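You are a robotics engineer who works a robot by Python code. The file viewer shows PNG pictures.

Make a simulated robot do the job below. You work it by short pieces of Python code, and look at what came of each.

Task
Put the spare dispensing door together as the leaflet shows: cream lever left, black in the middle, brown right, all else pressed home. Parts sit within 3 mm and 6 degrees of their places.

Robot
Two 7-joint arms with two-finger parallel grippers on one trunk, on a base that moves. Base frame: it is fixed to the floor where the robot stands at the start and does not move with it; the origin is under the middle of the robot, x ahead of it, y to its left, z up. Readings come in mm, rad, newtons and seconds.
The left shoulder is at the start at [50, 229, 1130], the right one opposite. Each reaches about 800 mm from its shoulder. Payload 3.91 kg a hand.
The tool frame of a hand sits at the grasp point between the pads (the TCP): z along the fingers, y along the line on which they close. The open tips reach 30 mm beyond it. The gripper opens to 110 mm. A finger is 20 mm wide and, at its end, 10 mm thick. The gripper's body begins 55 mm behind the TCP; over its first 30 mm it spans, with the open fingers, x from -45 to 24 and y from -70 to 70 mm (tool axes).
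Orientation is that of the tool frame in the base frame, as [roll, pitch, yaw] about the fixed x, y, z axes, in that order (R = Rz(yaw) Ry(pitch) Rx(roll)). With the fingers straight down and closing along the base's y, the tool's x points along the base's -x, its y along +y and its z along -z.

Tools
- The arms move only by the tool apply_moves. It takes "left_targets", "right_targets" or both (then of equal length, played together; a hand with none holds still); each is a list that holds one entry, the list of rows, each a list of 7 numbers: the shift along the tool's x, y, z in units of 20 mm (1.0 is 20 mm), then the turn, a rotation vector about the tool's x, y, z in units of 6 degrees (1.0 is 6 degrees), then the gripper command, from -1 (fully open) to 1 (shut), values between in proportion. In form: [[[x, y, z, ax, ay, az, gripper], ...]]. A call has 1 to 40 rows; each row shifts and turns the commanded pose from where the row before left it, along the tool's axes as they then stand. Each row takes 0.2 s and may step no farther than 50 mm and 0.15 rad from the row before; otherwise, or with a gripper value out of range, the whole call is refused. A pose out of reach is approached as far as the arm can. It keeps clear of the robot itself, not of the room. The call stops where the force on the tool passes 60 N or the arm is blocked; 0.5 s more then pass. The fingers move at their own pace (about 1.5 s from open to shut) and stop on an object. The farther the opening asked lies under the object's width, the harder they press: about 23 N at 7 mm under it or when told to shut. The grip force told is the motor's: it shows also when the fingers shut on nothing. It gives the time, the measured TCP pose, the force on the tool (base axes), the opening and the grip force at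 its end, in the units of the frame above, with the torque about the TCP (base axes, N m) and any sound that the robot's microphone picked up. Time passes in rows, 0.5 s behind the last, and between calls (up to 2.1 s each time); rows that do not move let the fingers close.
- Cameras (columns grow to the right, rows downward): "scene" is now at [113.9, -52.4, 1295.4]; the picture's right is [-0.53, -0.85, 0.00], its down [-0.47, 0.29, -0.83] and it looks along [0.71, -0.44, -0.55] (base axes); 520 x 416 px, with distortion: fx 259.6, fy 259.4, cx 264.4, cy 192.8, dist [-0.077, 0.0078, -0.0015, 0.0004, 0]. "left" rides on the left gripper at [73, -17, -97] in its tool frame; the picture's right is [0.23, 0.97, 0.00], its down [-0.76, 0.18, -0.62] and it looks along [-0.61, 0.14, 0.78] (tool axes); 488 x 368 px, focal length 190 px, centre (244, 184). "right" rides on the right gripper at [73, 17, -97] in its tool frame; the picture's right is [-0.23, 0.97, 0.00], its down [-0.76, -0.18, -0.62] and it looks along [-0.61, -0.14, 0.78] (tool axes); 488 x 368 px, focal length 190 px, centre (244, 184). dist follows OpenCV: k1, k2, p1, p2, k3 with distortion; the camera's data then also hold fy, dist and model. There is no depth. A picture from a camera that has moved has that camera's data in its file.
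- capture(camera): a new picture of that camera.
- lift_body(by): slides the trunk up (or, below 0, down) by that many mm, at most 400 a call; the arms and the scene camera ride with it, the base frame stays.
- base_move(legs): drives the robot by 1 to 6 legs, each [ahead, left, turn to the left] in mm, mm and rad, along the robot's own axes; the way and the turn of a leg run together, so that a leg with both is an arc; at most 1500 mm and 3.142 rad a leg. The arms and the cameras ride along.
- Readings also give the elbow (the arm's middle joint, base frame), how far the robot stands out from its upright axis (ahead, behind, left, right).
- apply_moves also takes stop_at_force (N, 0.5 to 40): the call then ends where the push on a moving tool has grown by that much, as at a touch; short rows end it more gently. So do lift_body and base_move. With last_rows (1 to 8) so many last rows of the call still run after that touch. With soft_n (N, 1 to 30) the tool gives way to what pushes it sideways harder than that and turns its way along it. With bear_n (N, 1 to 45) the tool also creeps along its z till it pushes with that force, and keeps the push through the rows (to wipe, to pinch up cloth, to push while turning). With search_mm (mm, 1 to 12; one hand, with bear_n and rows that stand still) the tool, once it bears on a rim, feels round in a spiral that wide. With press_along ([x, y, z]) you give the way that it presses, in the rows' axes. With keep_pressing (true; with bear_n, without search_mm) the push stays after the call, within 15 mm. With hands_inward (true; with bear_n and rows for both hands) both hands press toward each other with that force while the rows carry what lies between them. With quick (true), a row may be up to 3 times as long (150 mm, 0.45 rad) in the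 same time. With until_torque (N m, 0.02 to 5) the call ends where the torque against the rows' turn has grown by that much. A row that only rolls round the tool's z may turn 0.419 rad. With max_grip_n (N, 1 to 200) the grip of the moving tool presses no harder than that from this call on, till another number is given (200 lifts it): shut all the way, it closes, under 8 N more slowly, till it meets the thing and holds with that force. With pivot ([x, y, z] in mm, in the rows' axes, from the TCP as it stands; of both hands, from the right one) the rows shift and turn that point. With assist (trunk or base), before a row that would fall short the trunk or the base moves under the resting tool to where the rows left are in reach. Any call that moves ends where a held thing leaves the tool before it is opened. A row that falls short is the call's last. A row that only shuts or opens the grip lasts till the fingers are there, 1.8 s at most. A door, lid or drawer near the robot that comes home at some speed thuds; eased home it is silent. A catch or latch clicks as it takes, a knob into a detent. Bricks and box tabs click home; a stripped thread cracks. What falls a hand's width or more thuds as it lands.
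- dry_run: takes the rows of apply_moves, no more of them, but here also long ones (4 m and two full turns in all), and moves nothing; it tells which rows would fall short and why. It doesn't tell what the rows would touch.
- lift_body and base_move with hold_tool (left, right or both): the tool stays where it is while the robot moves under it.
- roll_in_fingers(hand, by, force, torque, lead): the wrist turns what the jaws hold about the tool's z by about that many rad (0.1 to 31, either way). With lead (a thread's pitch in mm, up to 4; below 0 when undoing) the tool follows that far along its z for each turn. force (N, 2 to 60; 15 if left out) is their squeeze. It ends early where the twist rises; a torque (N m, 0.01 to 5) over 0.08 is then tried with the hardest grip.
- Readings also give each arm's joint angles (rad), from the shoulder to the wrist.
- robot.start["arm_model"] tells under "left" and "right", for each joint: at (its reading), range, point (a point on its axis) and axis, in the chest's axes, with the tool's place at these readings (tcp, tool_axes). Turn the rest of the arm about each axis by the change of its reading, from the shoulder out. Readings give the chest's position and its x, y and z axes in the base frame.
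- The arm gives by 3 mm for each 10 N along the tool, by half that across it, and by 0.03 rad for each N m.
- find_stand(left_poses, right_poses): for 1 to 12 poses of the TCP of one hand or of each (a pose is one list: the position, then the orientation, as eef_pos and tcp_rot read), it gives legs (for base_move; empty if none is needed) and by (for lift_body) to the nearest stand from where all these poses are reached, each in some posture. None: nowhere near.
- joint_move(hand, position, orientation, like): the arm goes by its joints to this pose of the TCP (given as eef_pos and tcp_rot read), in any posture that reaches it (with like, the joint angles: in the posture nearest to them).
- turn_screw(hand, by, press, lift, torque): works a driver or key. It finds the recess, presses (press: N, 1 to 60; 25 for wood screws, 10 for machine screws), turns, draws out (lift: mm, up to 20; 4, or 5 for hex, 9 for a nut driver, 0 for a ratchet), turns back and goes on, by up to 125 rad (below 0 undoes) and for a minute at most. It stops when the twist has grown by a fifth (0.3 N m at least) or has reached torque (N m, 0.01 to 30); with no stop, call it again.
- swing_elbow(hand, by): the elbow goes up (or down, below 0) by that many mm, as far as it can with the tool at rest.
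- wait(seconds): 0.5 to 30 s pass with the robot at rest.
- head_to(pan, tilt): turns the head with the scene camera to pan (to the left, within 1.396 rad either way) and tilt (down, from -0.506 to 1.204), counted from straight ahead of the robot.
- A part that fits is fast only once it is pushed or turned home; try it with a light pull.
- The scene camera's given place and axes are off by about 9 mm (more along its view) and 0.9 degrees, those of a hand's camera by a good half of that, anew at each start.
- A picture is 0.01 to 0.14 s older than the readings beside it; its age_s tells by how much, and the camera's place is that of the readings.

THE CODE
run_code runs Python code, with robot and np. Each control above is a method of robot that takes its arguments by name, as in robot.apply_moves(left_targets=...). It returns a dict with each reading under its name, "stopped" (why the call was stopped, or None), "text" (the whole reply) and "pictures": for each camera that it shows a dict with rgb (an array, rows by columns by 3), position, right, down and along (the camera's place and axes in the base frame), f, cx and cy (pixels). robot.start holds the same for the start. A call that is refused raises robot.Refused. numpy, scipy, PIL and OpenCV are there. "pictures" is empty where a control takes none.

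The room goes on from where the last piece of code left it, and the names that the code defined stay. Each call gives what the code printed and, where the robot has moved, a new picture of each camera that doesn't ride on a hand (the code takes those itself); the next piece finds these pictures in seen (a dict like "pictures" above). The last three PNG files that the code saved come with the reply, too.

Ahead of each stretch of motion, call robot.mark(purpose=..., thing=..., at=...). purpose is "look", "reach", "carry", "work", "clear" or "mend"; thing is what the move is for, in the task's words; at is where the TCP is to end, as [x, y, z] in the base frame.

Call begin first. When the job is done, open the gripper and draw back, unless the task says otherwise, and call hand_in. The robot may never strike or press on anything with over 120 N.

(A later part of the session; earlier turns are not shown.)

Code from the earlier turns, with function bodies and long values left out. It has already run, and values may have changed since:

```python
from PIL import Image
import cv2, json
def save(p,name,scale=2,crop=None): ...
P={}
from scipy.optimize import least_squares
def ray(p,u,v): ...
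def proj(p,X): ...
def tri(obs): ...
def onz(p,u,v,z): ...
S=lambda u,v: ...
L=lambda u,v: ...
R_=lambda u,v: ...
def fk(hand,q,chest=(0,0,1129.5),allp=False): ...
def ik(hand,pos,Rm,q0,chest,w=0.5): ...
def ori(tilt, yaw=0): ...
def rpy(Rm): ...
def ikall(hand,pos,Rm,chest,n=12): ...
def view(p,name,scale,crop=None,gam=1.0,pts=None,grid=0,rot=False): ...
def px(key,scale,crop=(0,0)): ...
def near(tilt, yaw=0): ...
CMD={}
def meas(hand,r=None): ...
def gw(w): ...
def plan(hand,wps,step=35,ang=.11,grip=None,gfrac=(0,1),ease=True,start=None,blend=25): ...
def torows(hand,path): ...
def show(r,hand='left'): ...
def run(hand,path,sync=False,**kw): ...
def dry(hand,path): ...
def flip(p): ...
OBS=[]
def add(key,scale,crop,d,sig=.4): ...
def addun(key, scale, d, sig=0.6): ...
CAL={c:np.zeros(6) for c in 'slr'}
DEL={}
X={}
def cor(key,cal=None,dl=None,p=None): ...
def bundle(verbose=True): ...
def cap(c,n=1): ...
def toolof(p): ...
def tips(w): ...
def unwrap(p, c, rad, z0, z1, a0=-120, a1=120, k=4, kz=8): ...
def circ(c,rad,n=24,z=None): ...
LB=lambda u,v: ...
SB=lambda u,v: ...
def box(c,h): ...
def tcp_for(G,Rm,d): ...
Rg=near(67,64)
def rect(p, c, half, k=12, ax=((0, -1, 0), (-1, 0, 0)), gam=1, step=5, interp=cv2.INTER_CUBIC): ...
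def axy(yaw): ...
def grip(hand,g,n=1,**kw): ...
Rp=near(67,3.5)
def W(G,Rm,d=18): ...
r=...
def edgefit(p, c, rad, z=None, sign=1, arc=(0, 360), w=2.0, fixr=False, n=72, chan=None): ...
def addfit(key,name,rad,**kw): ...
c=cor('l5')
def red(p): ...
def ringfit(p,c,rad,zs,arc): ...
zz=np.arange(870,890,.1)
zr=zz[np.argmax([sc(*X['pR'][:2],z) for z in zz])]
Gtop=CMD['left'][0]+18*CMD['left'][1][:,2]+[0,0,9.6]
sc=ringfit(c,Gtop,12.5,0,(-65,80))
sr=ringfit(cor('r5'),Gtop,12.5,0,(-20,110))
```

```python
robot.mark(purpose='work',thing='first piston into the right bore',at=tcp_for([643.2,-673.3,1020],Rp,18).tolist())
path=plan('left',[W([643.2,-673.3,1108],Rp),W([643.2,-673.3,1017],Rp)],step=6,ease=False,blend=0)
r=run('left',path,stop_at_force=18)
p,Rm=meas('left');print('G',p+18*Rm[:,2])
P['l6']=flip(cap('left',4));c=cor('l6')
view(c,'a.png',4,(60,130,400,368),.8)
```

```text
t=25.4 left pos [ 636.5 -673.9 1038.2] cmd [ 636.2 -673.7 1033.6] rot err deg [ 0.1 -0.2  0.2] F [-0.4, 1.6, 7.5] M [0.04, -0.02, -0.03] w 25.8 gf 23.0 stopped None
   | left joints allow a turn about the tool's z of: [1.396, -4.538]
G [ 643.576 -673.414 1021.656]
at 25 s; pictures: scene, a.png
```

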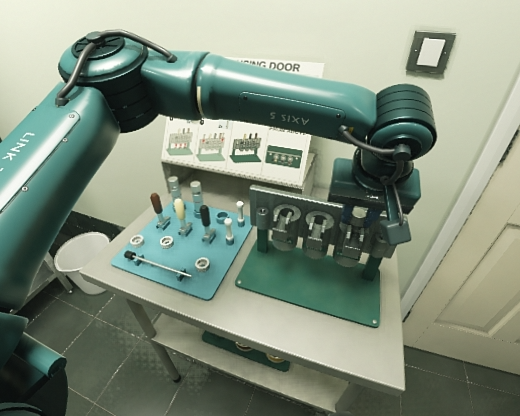

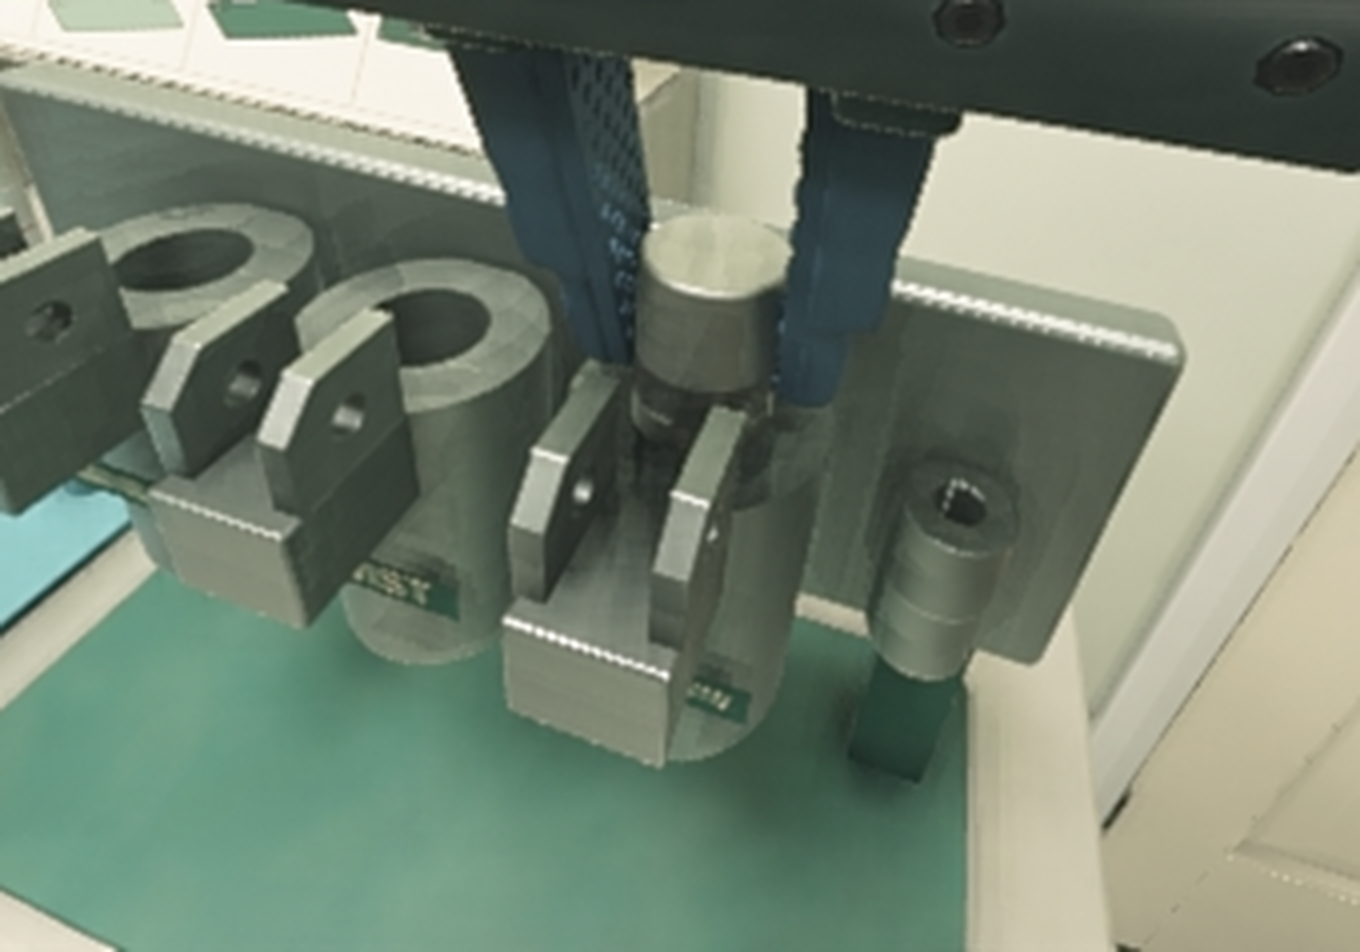

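```python
path=plan('left',[W([643.2,-673.3,1012],Rp)],step=2,ease=False,blend=0)
path+= [path[-1]]*2
r=run('left',path,stop_at_force=18)
p,Rm=meas('left');print('G',p+18*Rm[:,2])
P['l6b']=flip(cap('left',4));c=cor('l6b');print(toolof(P['l6'])[0],toolof(P['l6b'])[0])
a=view(cor('l6'),None,7,(190,170,290,290),.7);b=view(c,None,7,(190,170,290,290),.7)
Image.fromarray(np.hstack([a,b])).save('a.png')
```

```text
t=26.8 left pos [ 635.7 -674.5 1036.8] cmd [ 636.2 -673.7 1028.6] rot err deg [ 0.1 -0.7  0.5] F [1.4, 2.3, 13.8] M [0.06, -0.09, 0.05] w 25.9 gf 23.2 stopped None
   | left joints allow a turn about the tool's z of: [1.396, -4.538]
G [ 642.906 -673.987 1020.313]
[ 636.814 -673.19  1038.261] [ 637.374 -672.78  1037.19 ]
at 27 s; pictures: scene, a.png
```

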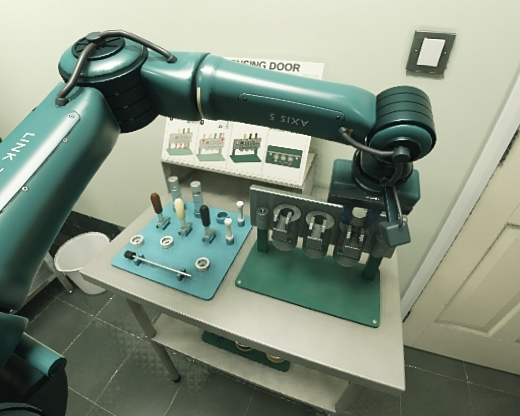

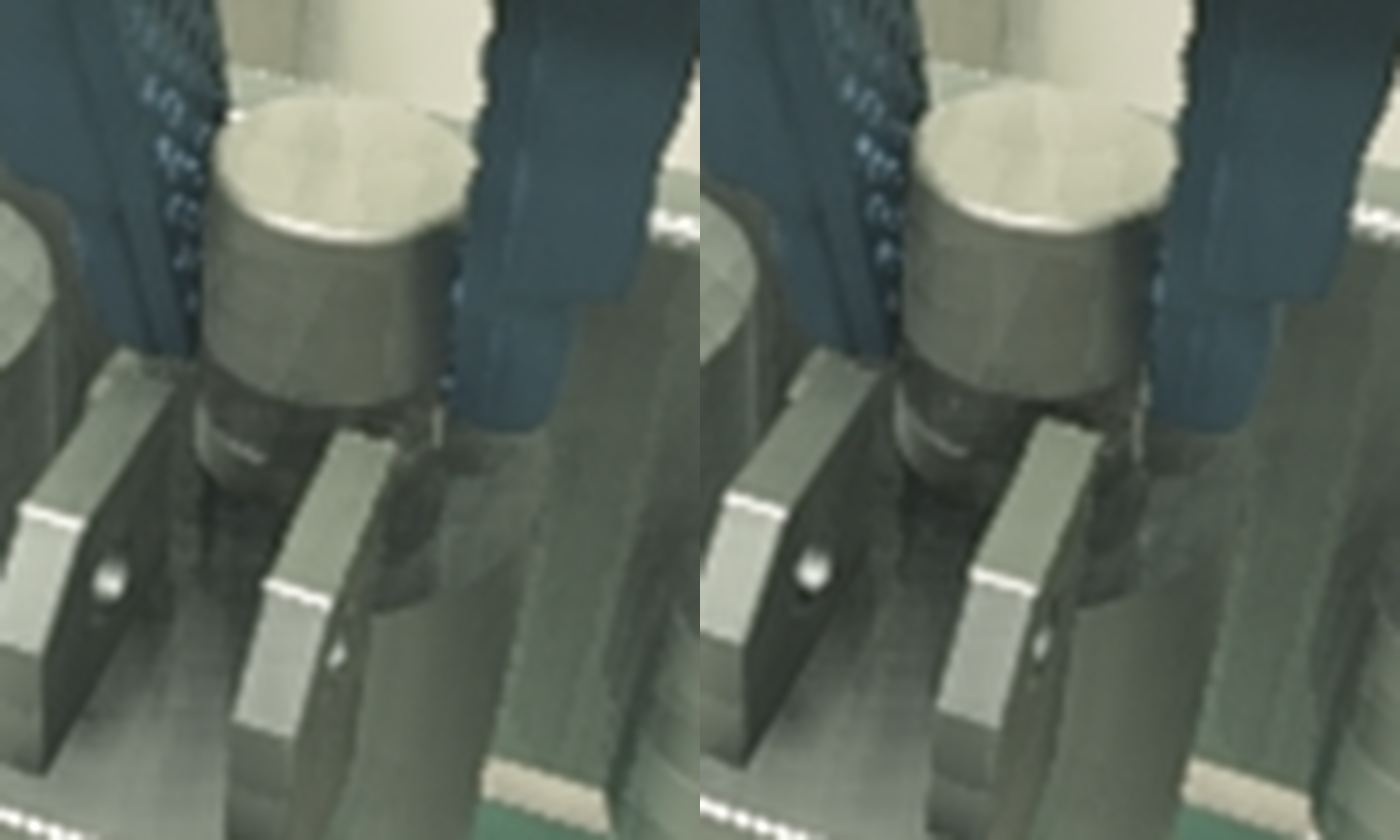

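```python
view(cor('l4'),'a.png',12,(100,255,185,325),.8,grid=5)
c=cor('l6')
a=rect(c,[612,-624.5,1005],(25,22),14,((1,0,0),(0,0,-1)),.7);b=rect(c,[612,-564.5,1005],(25,22),14,((1,0,0),(0,0,-1)),.7)
Image.fromarray(np.hstack([a,b])).save('b.png')
view(c,'c.png',8,(60,175,260,330),.7,grid=10)
```

```text
at 27 s; pictures: a.png, b.png, c.png
```

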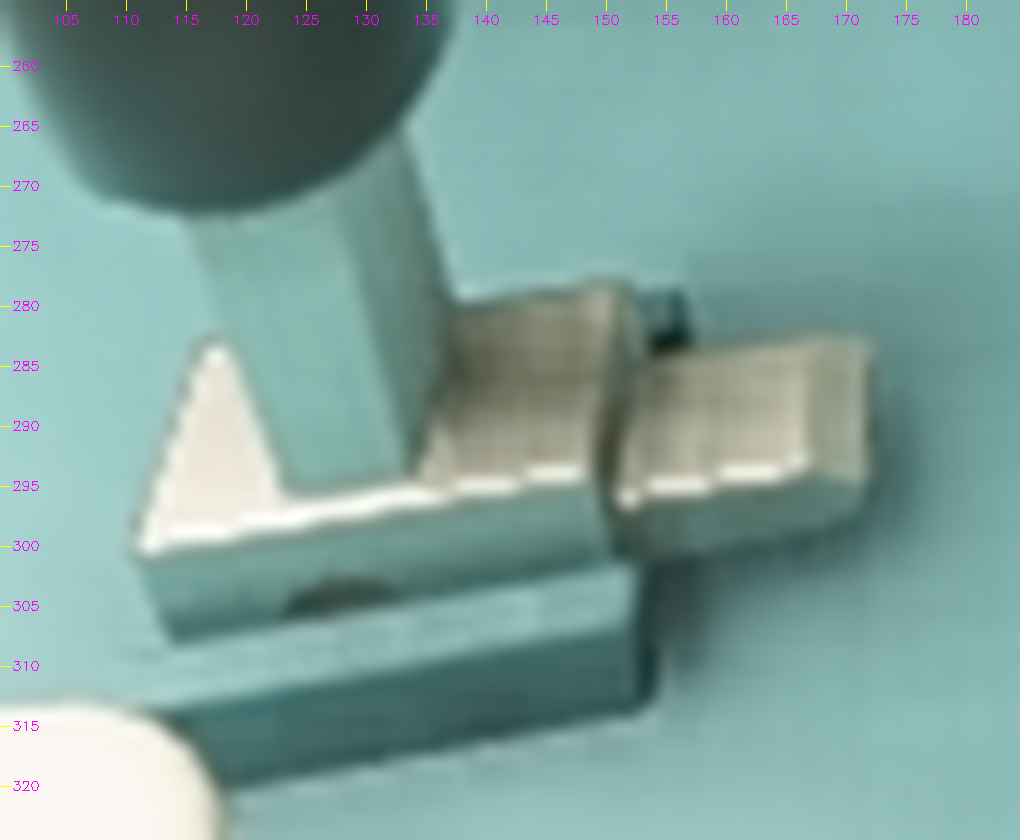

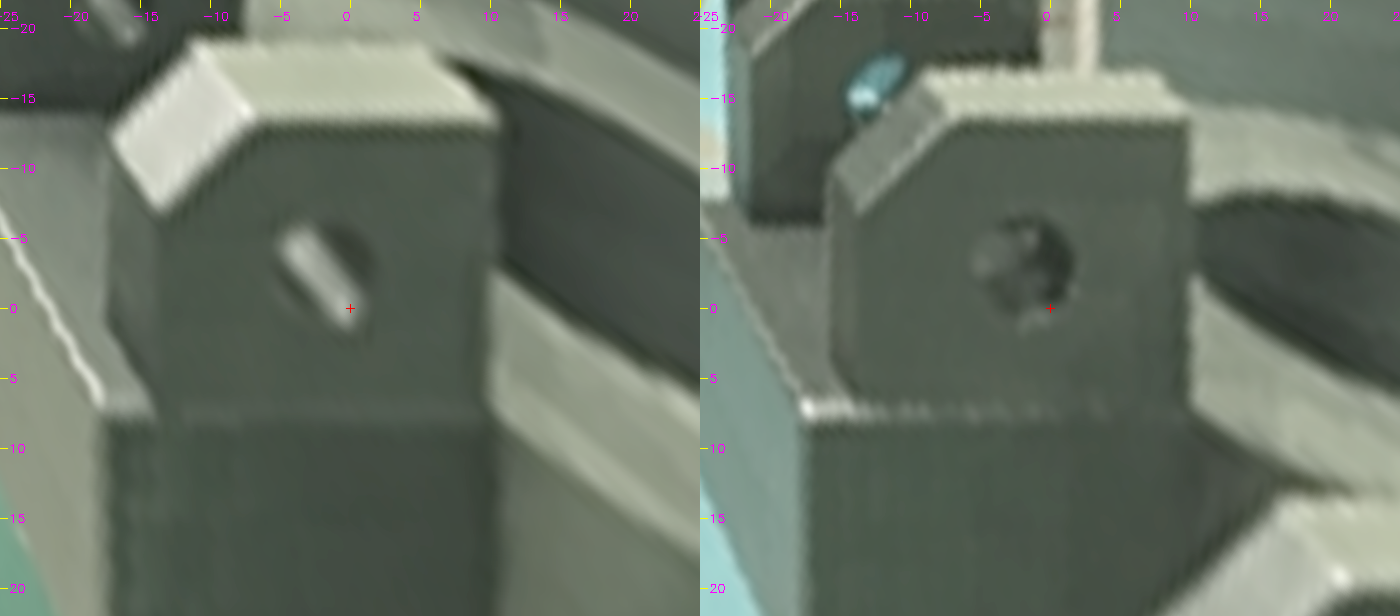

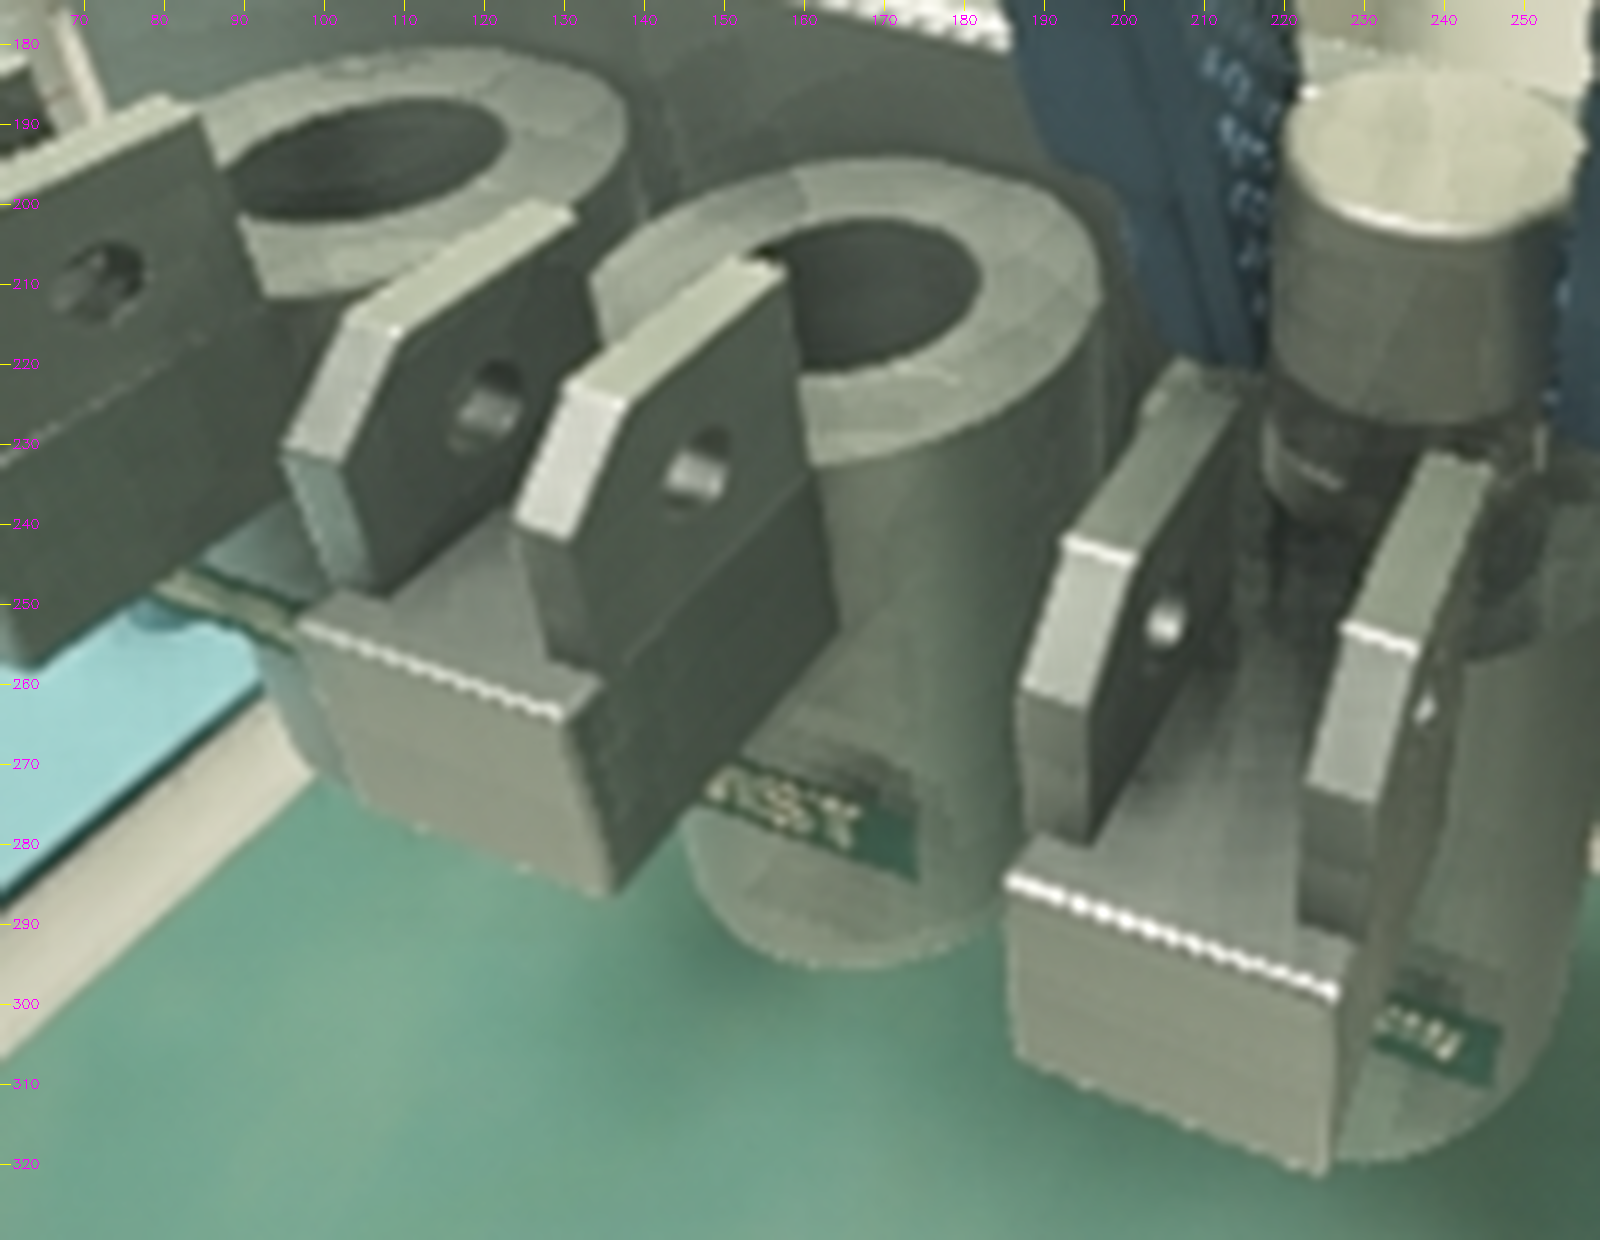

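```python
robot.mark(purpose='clear',thing='first piston',at=tcp_for([643.2,-673.3,1022],Rp,18).tolist())
T0=W([643.2,-673.3,1021.5],Rp)
r=run('left',[(T0[0],T0[1],1.),(T0[0],T0[1],gw(40))])
Rg=near(67,1);G=np.array([757,-281,920.7])
robot.mark(purpose='reach',thing='second piston',at=tcp_for(G,Rg,18).tolist())
path=plan('left',[W([643.2,-673.3,1075],Rp),W([695,-470,1080],Rp),W([752,-295,1010],Rg),W(G+[0,0,55],Rg),W(G,Rg)],step=34,grip=gw(48),gfrac=(.2,.5),blend=18)
r=run('left',path);print(r['left_joint angles'])
P['l7']=flip(cap('left',6));P['s7']=cap('scene',4);c=cor('l7');print(toolof(P['l7'])[0])
view(c,'a.png',4,(60,130,400,368),.8,pts=proj(c,np.vstack([circ(X[n],12.5) for n in('pL','pM')])),grid=10)
view(cor('s7'),'b.png',8,(245,175,415,285),.7)
```

```text
t=27.6 left pos [ 636.3 -673.4 1038.2] cmd [ 636.2 -673.7 1038.1] rot err deg [-0.3  0.3 -0.1] F [0.4, 1.0, -0.3] M [0.0, 0.0, 0.0] w 39.8 gf 0.1 stopped None
   | left joints allow a turn about the tool's z of: [1.396, -4.538]
t=32.0 left pos [ 748.2 -281.6  936.6] cmd [ 750.  -281.1  937.3] rot err deg [-0.1  0.1  0. ] F [0.2, 0.4, 0.5] M [0.02, 0.01, -0.04] w 47.8 gf 0.0 stopped None
   | left joints allow a turn about the tool's z of: [0.349, -5.585]
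[1.693, 1.009, -1.815, 1.461, -1.684, 1.084, -2.625]
[ 749.156 -281.992  937.766]
at 32 s; pictures: scene, a.png, b.png
```

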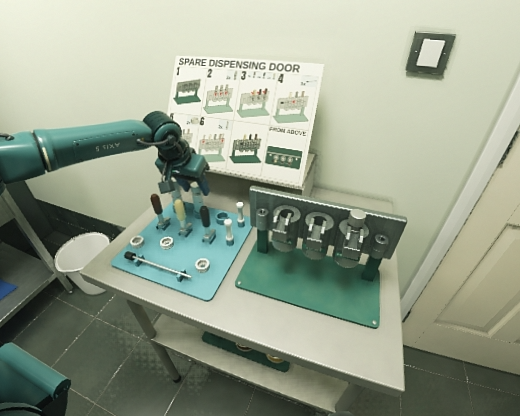

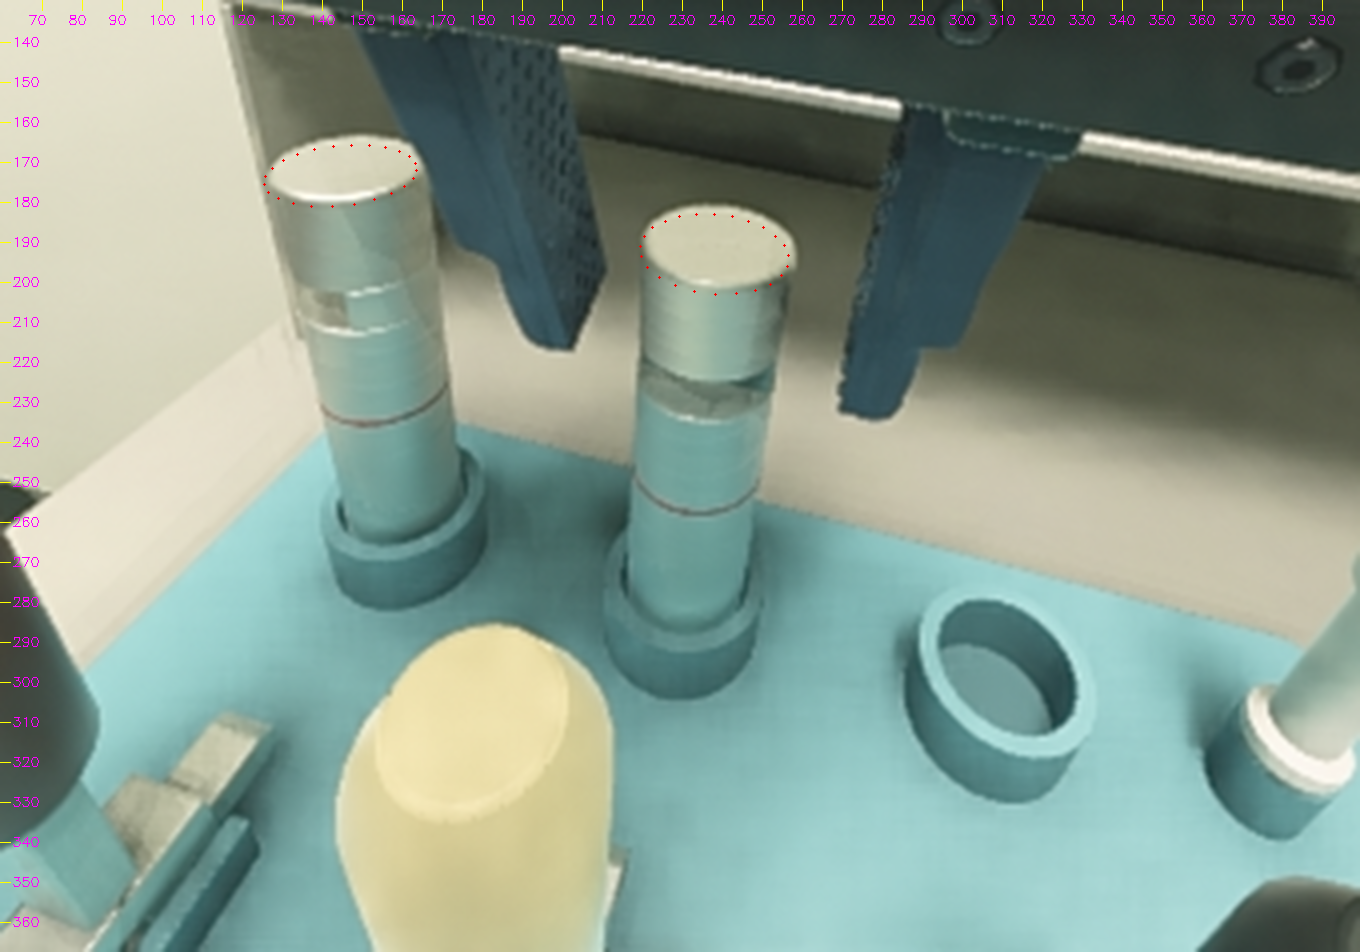

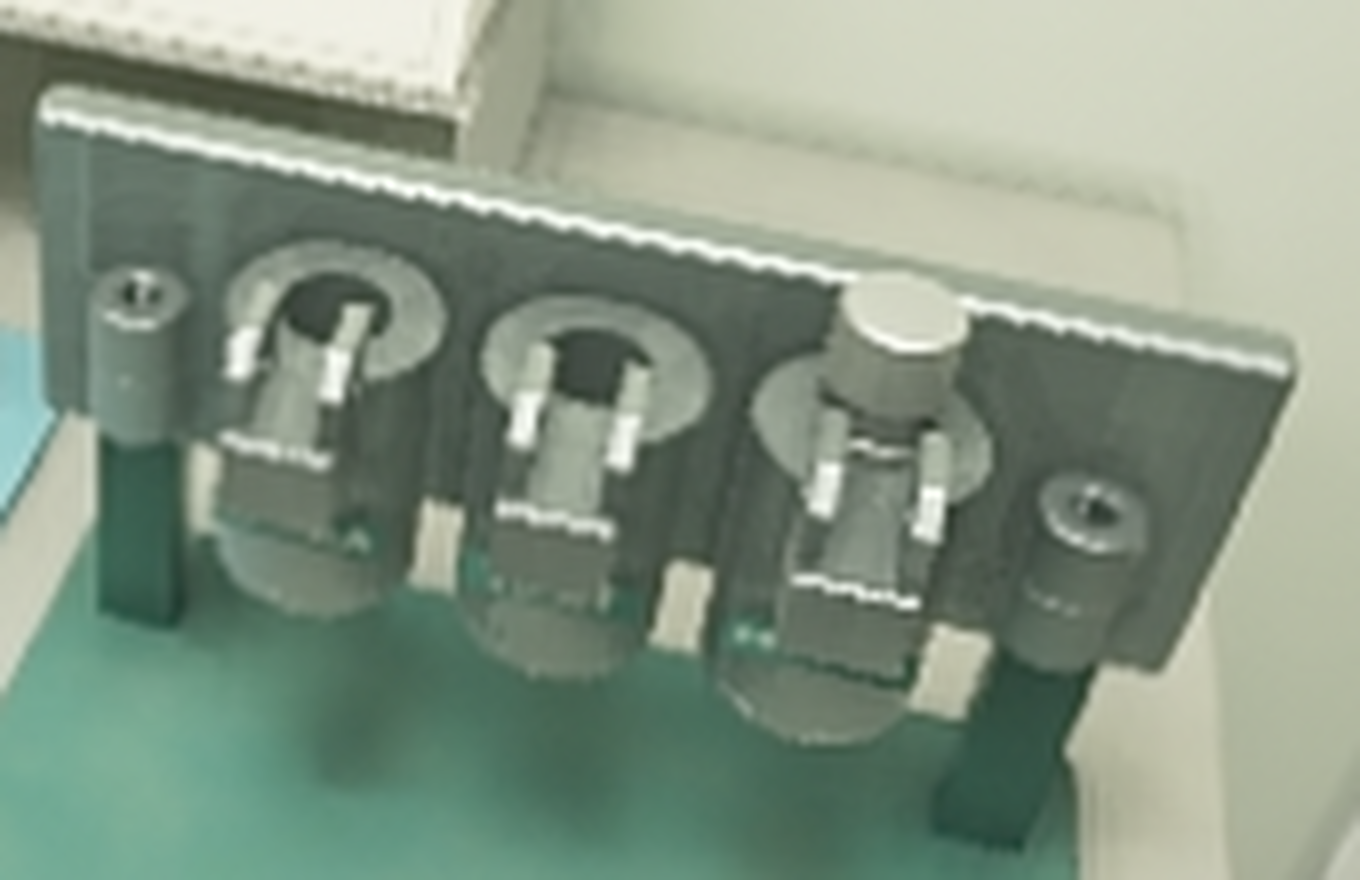

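```python
add('l7',4,(60,130),dict(pL=(343,170),pM=(718,248),cream=(472,724)),.5)
add('l6',8,(60,175),dict(eL2=(99,281),eM1=(489,407),eM2=(697,473),fMl=(296,621),fMr=(563,717),fRl=(1004,880),fRr=(1339,995)),.4)
add('l6',4,(60,130),dict(hR=(962,500)),.5)
c=cor('l6')
for n,arc in(('bL',(-100,250)),('bM',(60,270))):
    addfit('l6',n,12.9,arc=arc,w=2.5,fixr=True)
import inspect
bundle(['bL','bM','bR','eL2','eM2','eM1','hR','pL','pM','cream','fMl','fMr'])
c=cor('l7')
a=rect(c,[*X['pM'][:2],902.5],18,18,axy(0));cv2.circle(a,(324,324),225,(255,0,0),1)
b=rect(cor('l4'),[*X['pR'][:2],902.5],18,18,axy(60.5));cv2.circle(b,(324,324),225,(255,0,0),1)
Image.fromarray(np.hstack([a,b])).save('a.png')
Image.fromarray(np.vstack([unwrap(c,X[n],12.5,890,925) for n in('pL','pM')])).save('b.png')
```

```text
l6 bL [ 643.9 -553.   998.2] 12.9 0.19
l6 bM [ 643.6 -612.9  998.3] 12.9 0.11
s [ 6.  -4.5 -9. ] [-0.03  0.12 -0.53] sd [2.  1.9 1.3] [0.19 0.18 0.14]
l [ 3.2 -1.4  5.6] [ 0.    0.05 -0.36] sd [0.3 0.4 0.5] [0.13 0.1  0.1 ]
r [-1.2  0.8 -4.8] [ 0.48 -0.08 -0.31] sd [2.1 2.1 1.9] [0.23 0.18 0.18]
bL [ 644.4 -552.7  998.1] [0.6 0.7 0.9] [('s1', 0.1), ('l5', 0.2), ('l1f', 0.1), ('r5', 1.0), ('l6', 0.1)]
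bM [ 644.2 -612.7  998.1] [0.7 0.5 0.9] [('s1', 0.2), ('l5', 0.1), ('l1f', 0.1), ('r5', 0.4), ('l6', 0.1)]
bR [ 643.8 -672.5  998.2] [0.7 0.5 0.9] [('s1', 0.3), ('l5', 0.1), ('l1f', 0.1), ('r5', 1.0)]
cream [ 678.6 -281.2  932.4] [0.5 0.5 0.7] [('l3', 0.1), ('l1f', 0.4), ('s1', 0.4), ('l4', 0.5), ('l7', 0.2)]
eL2 [ 610.5 -564.5 1008.3] [0.8 1.3 1.2] [('l5', 0.2), ('r5', 0.4), ('l6', 0.1)]
eM1 [ 610.6 -604.5 1007.5] [0.8 1.  1.2] [('l5', 0.1), ('l6', 0.1)]
eM2 [ 610.9 -624.  1007. ] [0.8 0.8 1.2] [('l5', 0.3), ('r5', 0.3), ('l6', 0.1)]
fMl [ 594.7 -600.7  998.3] [0.7 1.  1.3] [('l5', 0.5), ('l1f', 0.0), ('l6', 0.2)]
fMr [ 595.3 -623.7  996.9] [0.7 0.9 1.4] [('l5', 0.1), ('l1f', 0.8), ('l6', 0.1)]
hR [ 656.1 -724.3  979.3] [0.9 0.5 1.1] [('l1f', 0.1), ('s1', 0.6), ('l5', 0.1), ('l6', 0.5)]
pL [ 757.3 -210.5  930.5] [0.8 0.8 0.6] [('l3', 0.4), ('l1f', 0.5), ('s1', 0.1), ('s0', 0.3), ('l5', 0.1), ('l7', 0.3)]
pM [ 757.1 -281.3  930.6] [0.7 0.5 0.6] [('l3', 0.1), ('l1f', 0.4), ('s1', 0.2), ('s0', 0.5), ('l4', 0.1), ('l5', 0.4), ('l7', 0.2)]
at 32 s; pictures: a.png, b.png
```

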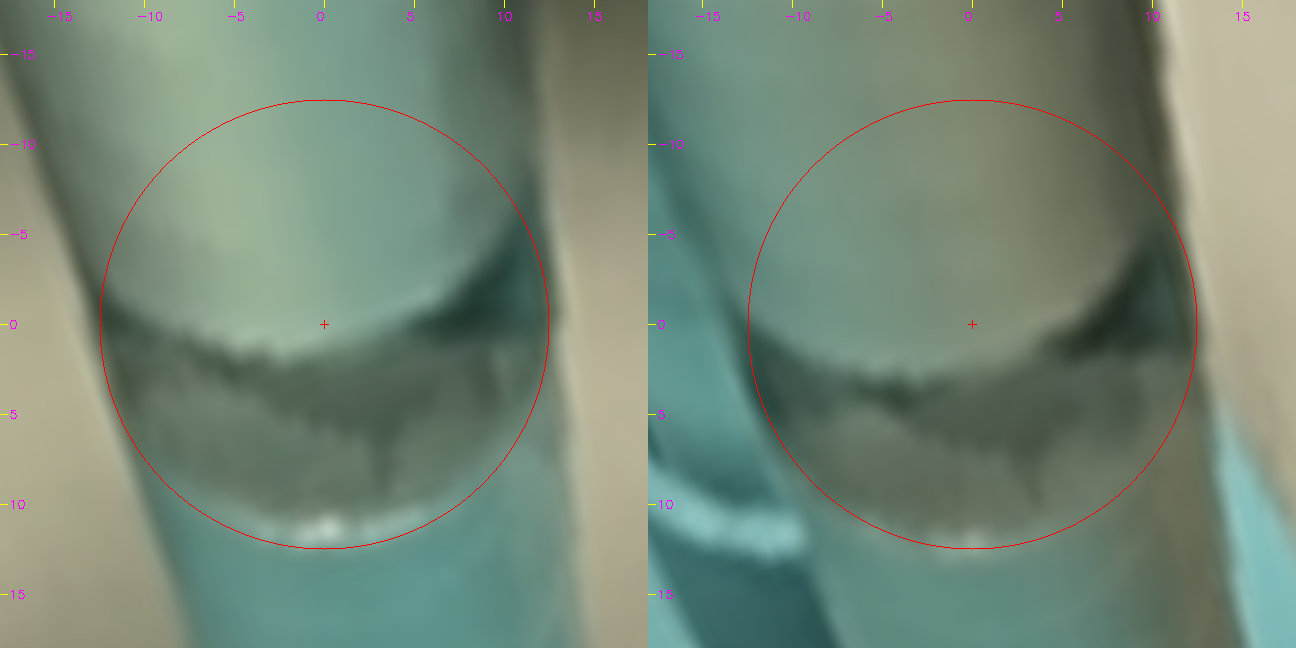

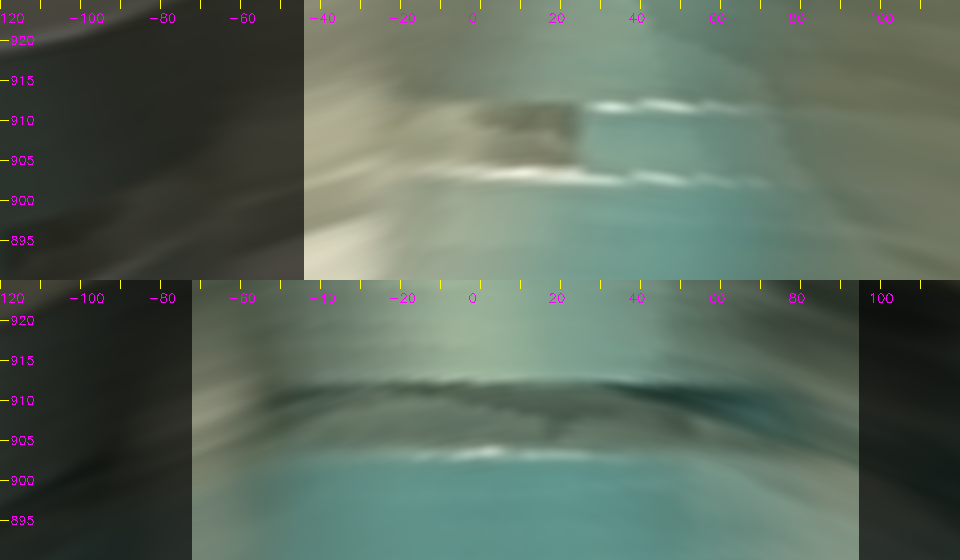

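```python
r=grip('left',1.)
Rp=near(67,1)
robot.mark(purpose='carry',thing='second piston',at=tcp_for([643.4,-613.2,1115],Rp,18).tolist())
if 20<r['left_gripper_width']<27:
    path=plan('left',[W([757,-281,990],Rg),W([735,-330,1095],Rg),W([675,-470,1142],Rg),W([645,-595,1142],Rp),W([643.4,-613.2,1130],Rp),W([643.4,-613.2,1116],Rp)],step=32,ang=.12,blend=18)
    r=run('left',path)
    P['l8']=flip(cap('left',6));c=cor('l8');print(toolof(P['l8'])[0],CMD['left'][0])
    Gtop=CMD['left'][0]+18*CMD['left'][1][:,2]+[0,0,10.5]
    print('bore',edgefit(c,X['bM'],12.9,arc=(-110,125),fixr=True),edgefit(c,X['bL'],12.9,fixr=True))
    print('top',edgefit(c,Gtop,12.3,sign=-1,arc=(-70,70),w=2.5,fixr=True))
    sc=ringfit(c,Gtop,12.5,0,(-65,80))
    for dz in(51,92.5):
        g=[(sc(x,y,Gtop[2]-dz),x,y) for x in np.arange(638,652,.2) for y in np.arange(-618,-608,.2)];print(dz,np.round(max(g),1))
    view(c,'a.png',5,(110,170,400,368),.8,grid=10)
```

```text
t=32.8 left pos [ 748.3 -281.6  936.9] cmd [ 750.  -281.1  937.3] rot err deg [-0.1  0.1  0. ] F [-1.0, 0.2, 0.3] M [0.02, -0.01, -0.02] w 25.6 gf 23.0 stopped None
   | left joints allow a turn about the tool's z of: [0.349, -5.585]
t=36.7 left pos [ 635.6 -612.9 1132.4] cmd [ 636.4 -613.3 1132.6] rot err deg [-0.1  0.1  0. ] F [0.2, 0.0, -4.5] M [0.0, -0.01, 0.0] w 25.6 gf 23.2 stopped None
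   | left joints allow a turn about the tool's z of: [1.047, -4.887]
[ 636.695 -612.61  1134.082] [ 636.368 -613.323 1132.569]
bore (array([ 644.401, -613.089,  998.138]), 12.9, np.float64(0.1427686945620361)) (array([ 644.93 , -552.869,  998.065]), 12.9, np.float64(0.287494299967759))
top (array([ 646.105, -611.945, 1126.5  ]), 12.3, np.float64(0.2951596143935519))
51 [  13.5  645.6 -612. ]
92.5 [  14.2  645.4 -612.2]
at 37 s; pictures: scene, a.png
```

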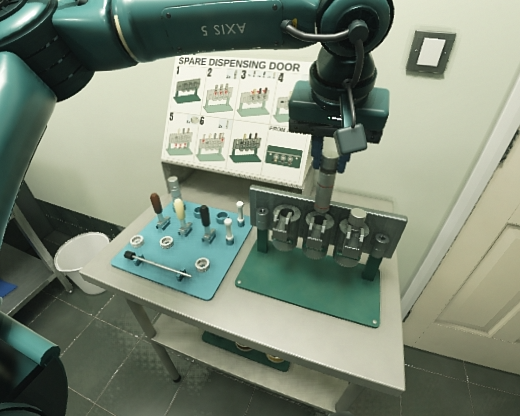

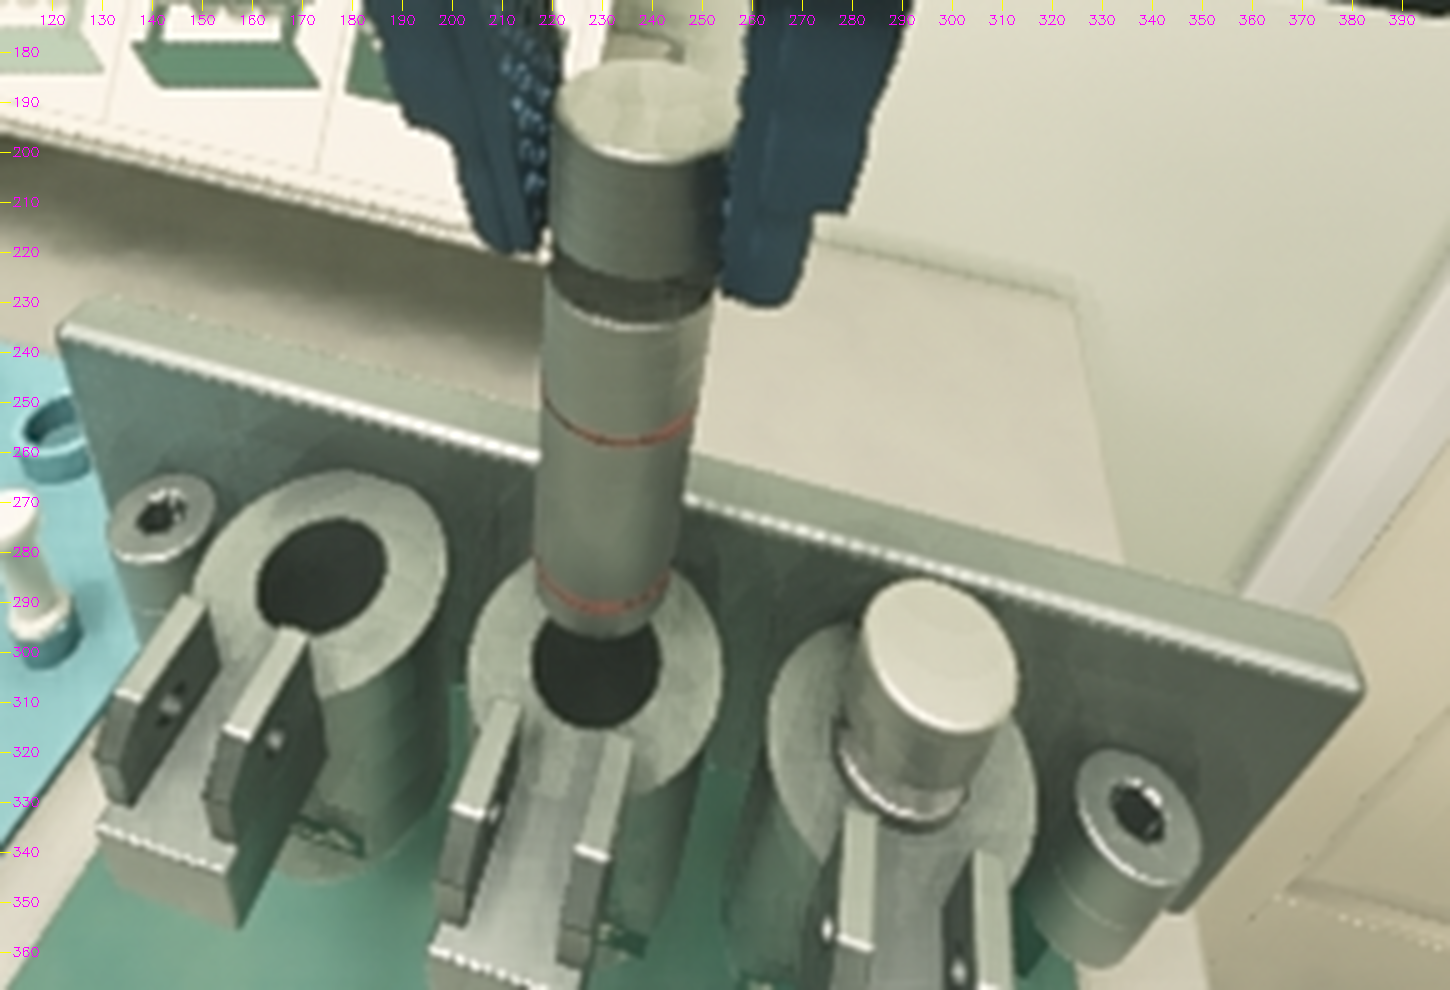

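```python
robot.mark(purpose='work',thing='second piston into the middle bore',at=tcp_for([643,-613.8,1020],Rp,18).tolist())
path=plan('left',[W([643,-613.8,1106],Rp),W([643,-613.8,1024],Rp)],step=6,ease=False,blend=0)
path+=[(*W([643,-613.8,z],Rp),1.) for z in(1020,1016,1012.5,1012.5)]
r=run('left',path,stop_at_force=24)
p,Rm=meas('left');print('G',p+18*Rm[:,2])
P['l9']=flip(cap('left',6));c=cor('l9')
view(c,'a.png',6,(130,160,400,340),.7,grid=10)
```

```text
t=41.3 left pos [ 635.5 -614.7 1038.7] cmd [ 636.  -613.9 1029.1] rot err deg [-0.1 -0.6  0. ] F [-1.7, 2.3, 14.0] M [0.13, -0.04, 0.02] w 25.6 gf 22.5 stopped None
   | left joints allow a turn about the tool's z of: [1.222, -4.712]
G [ 642.708 -614.613 1022.206]
at 41 s; pictures: scene, a.png
```

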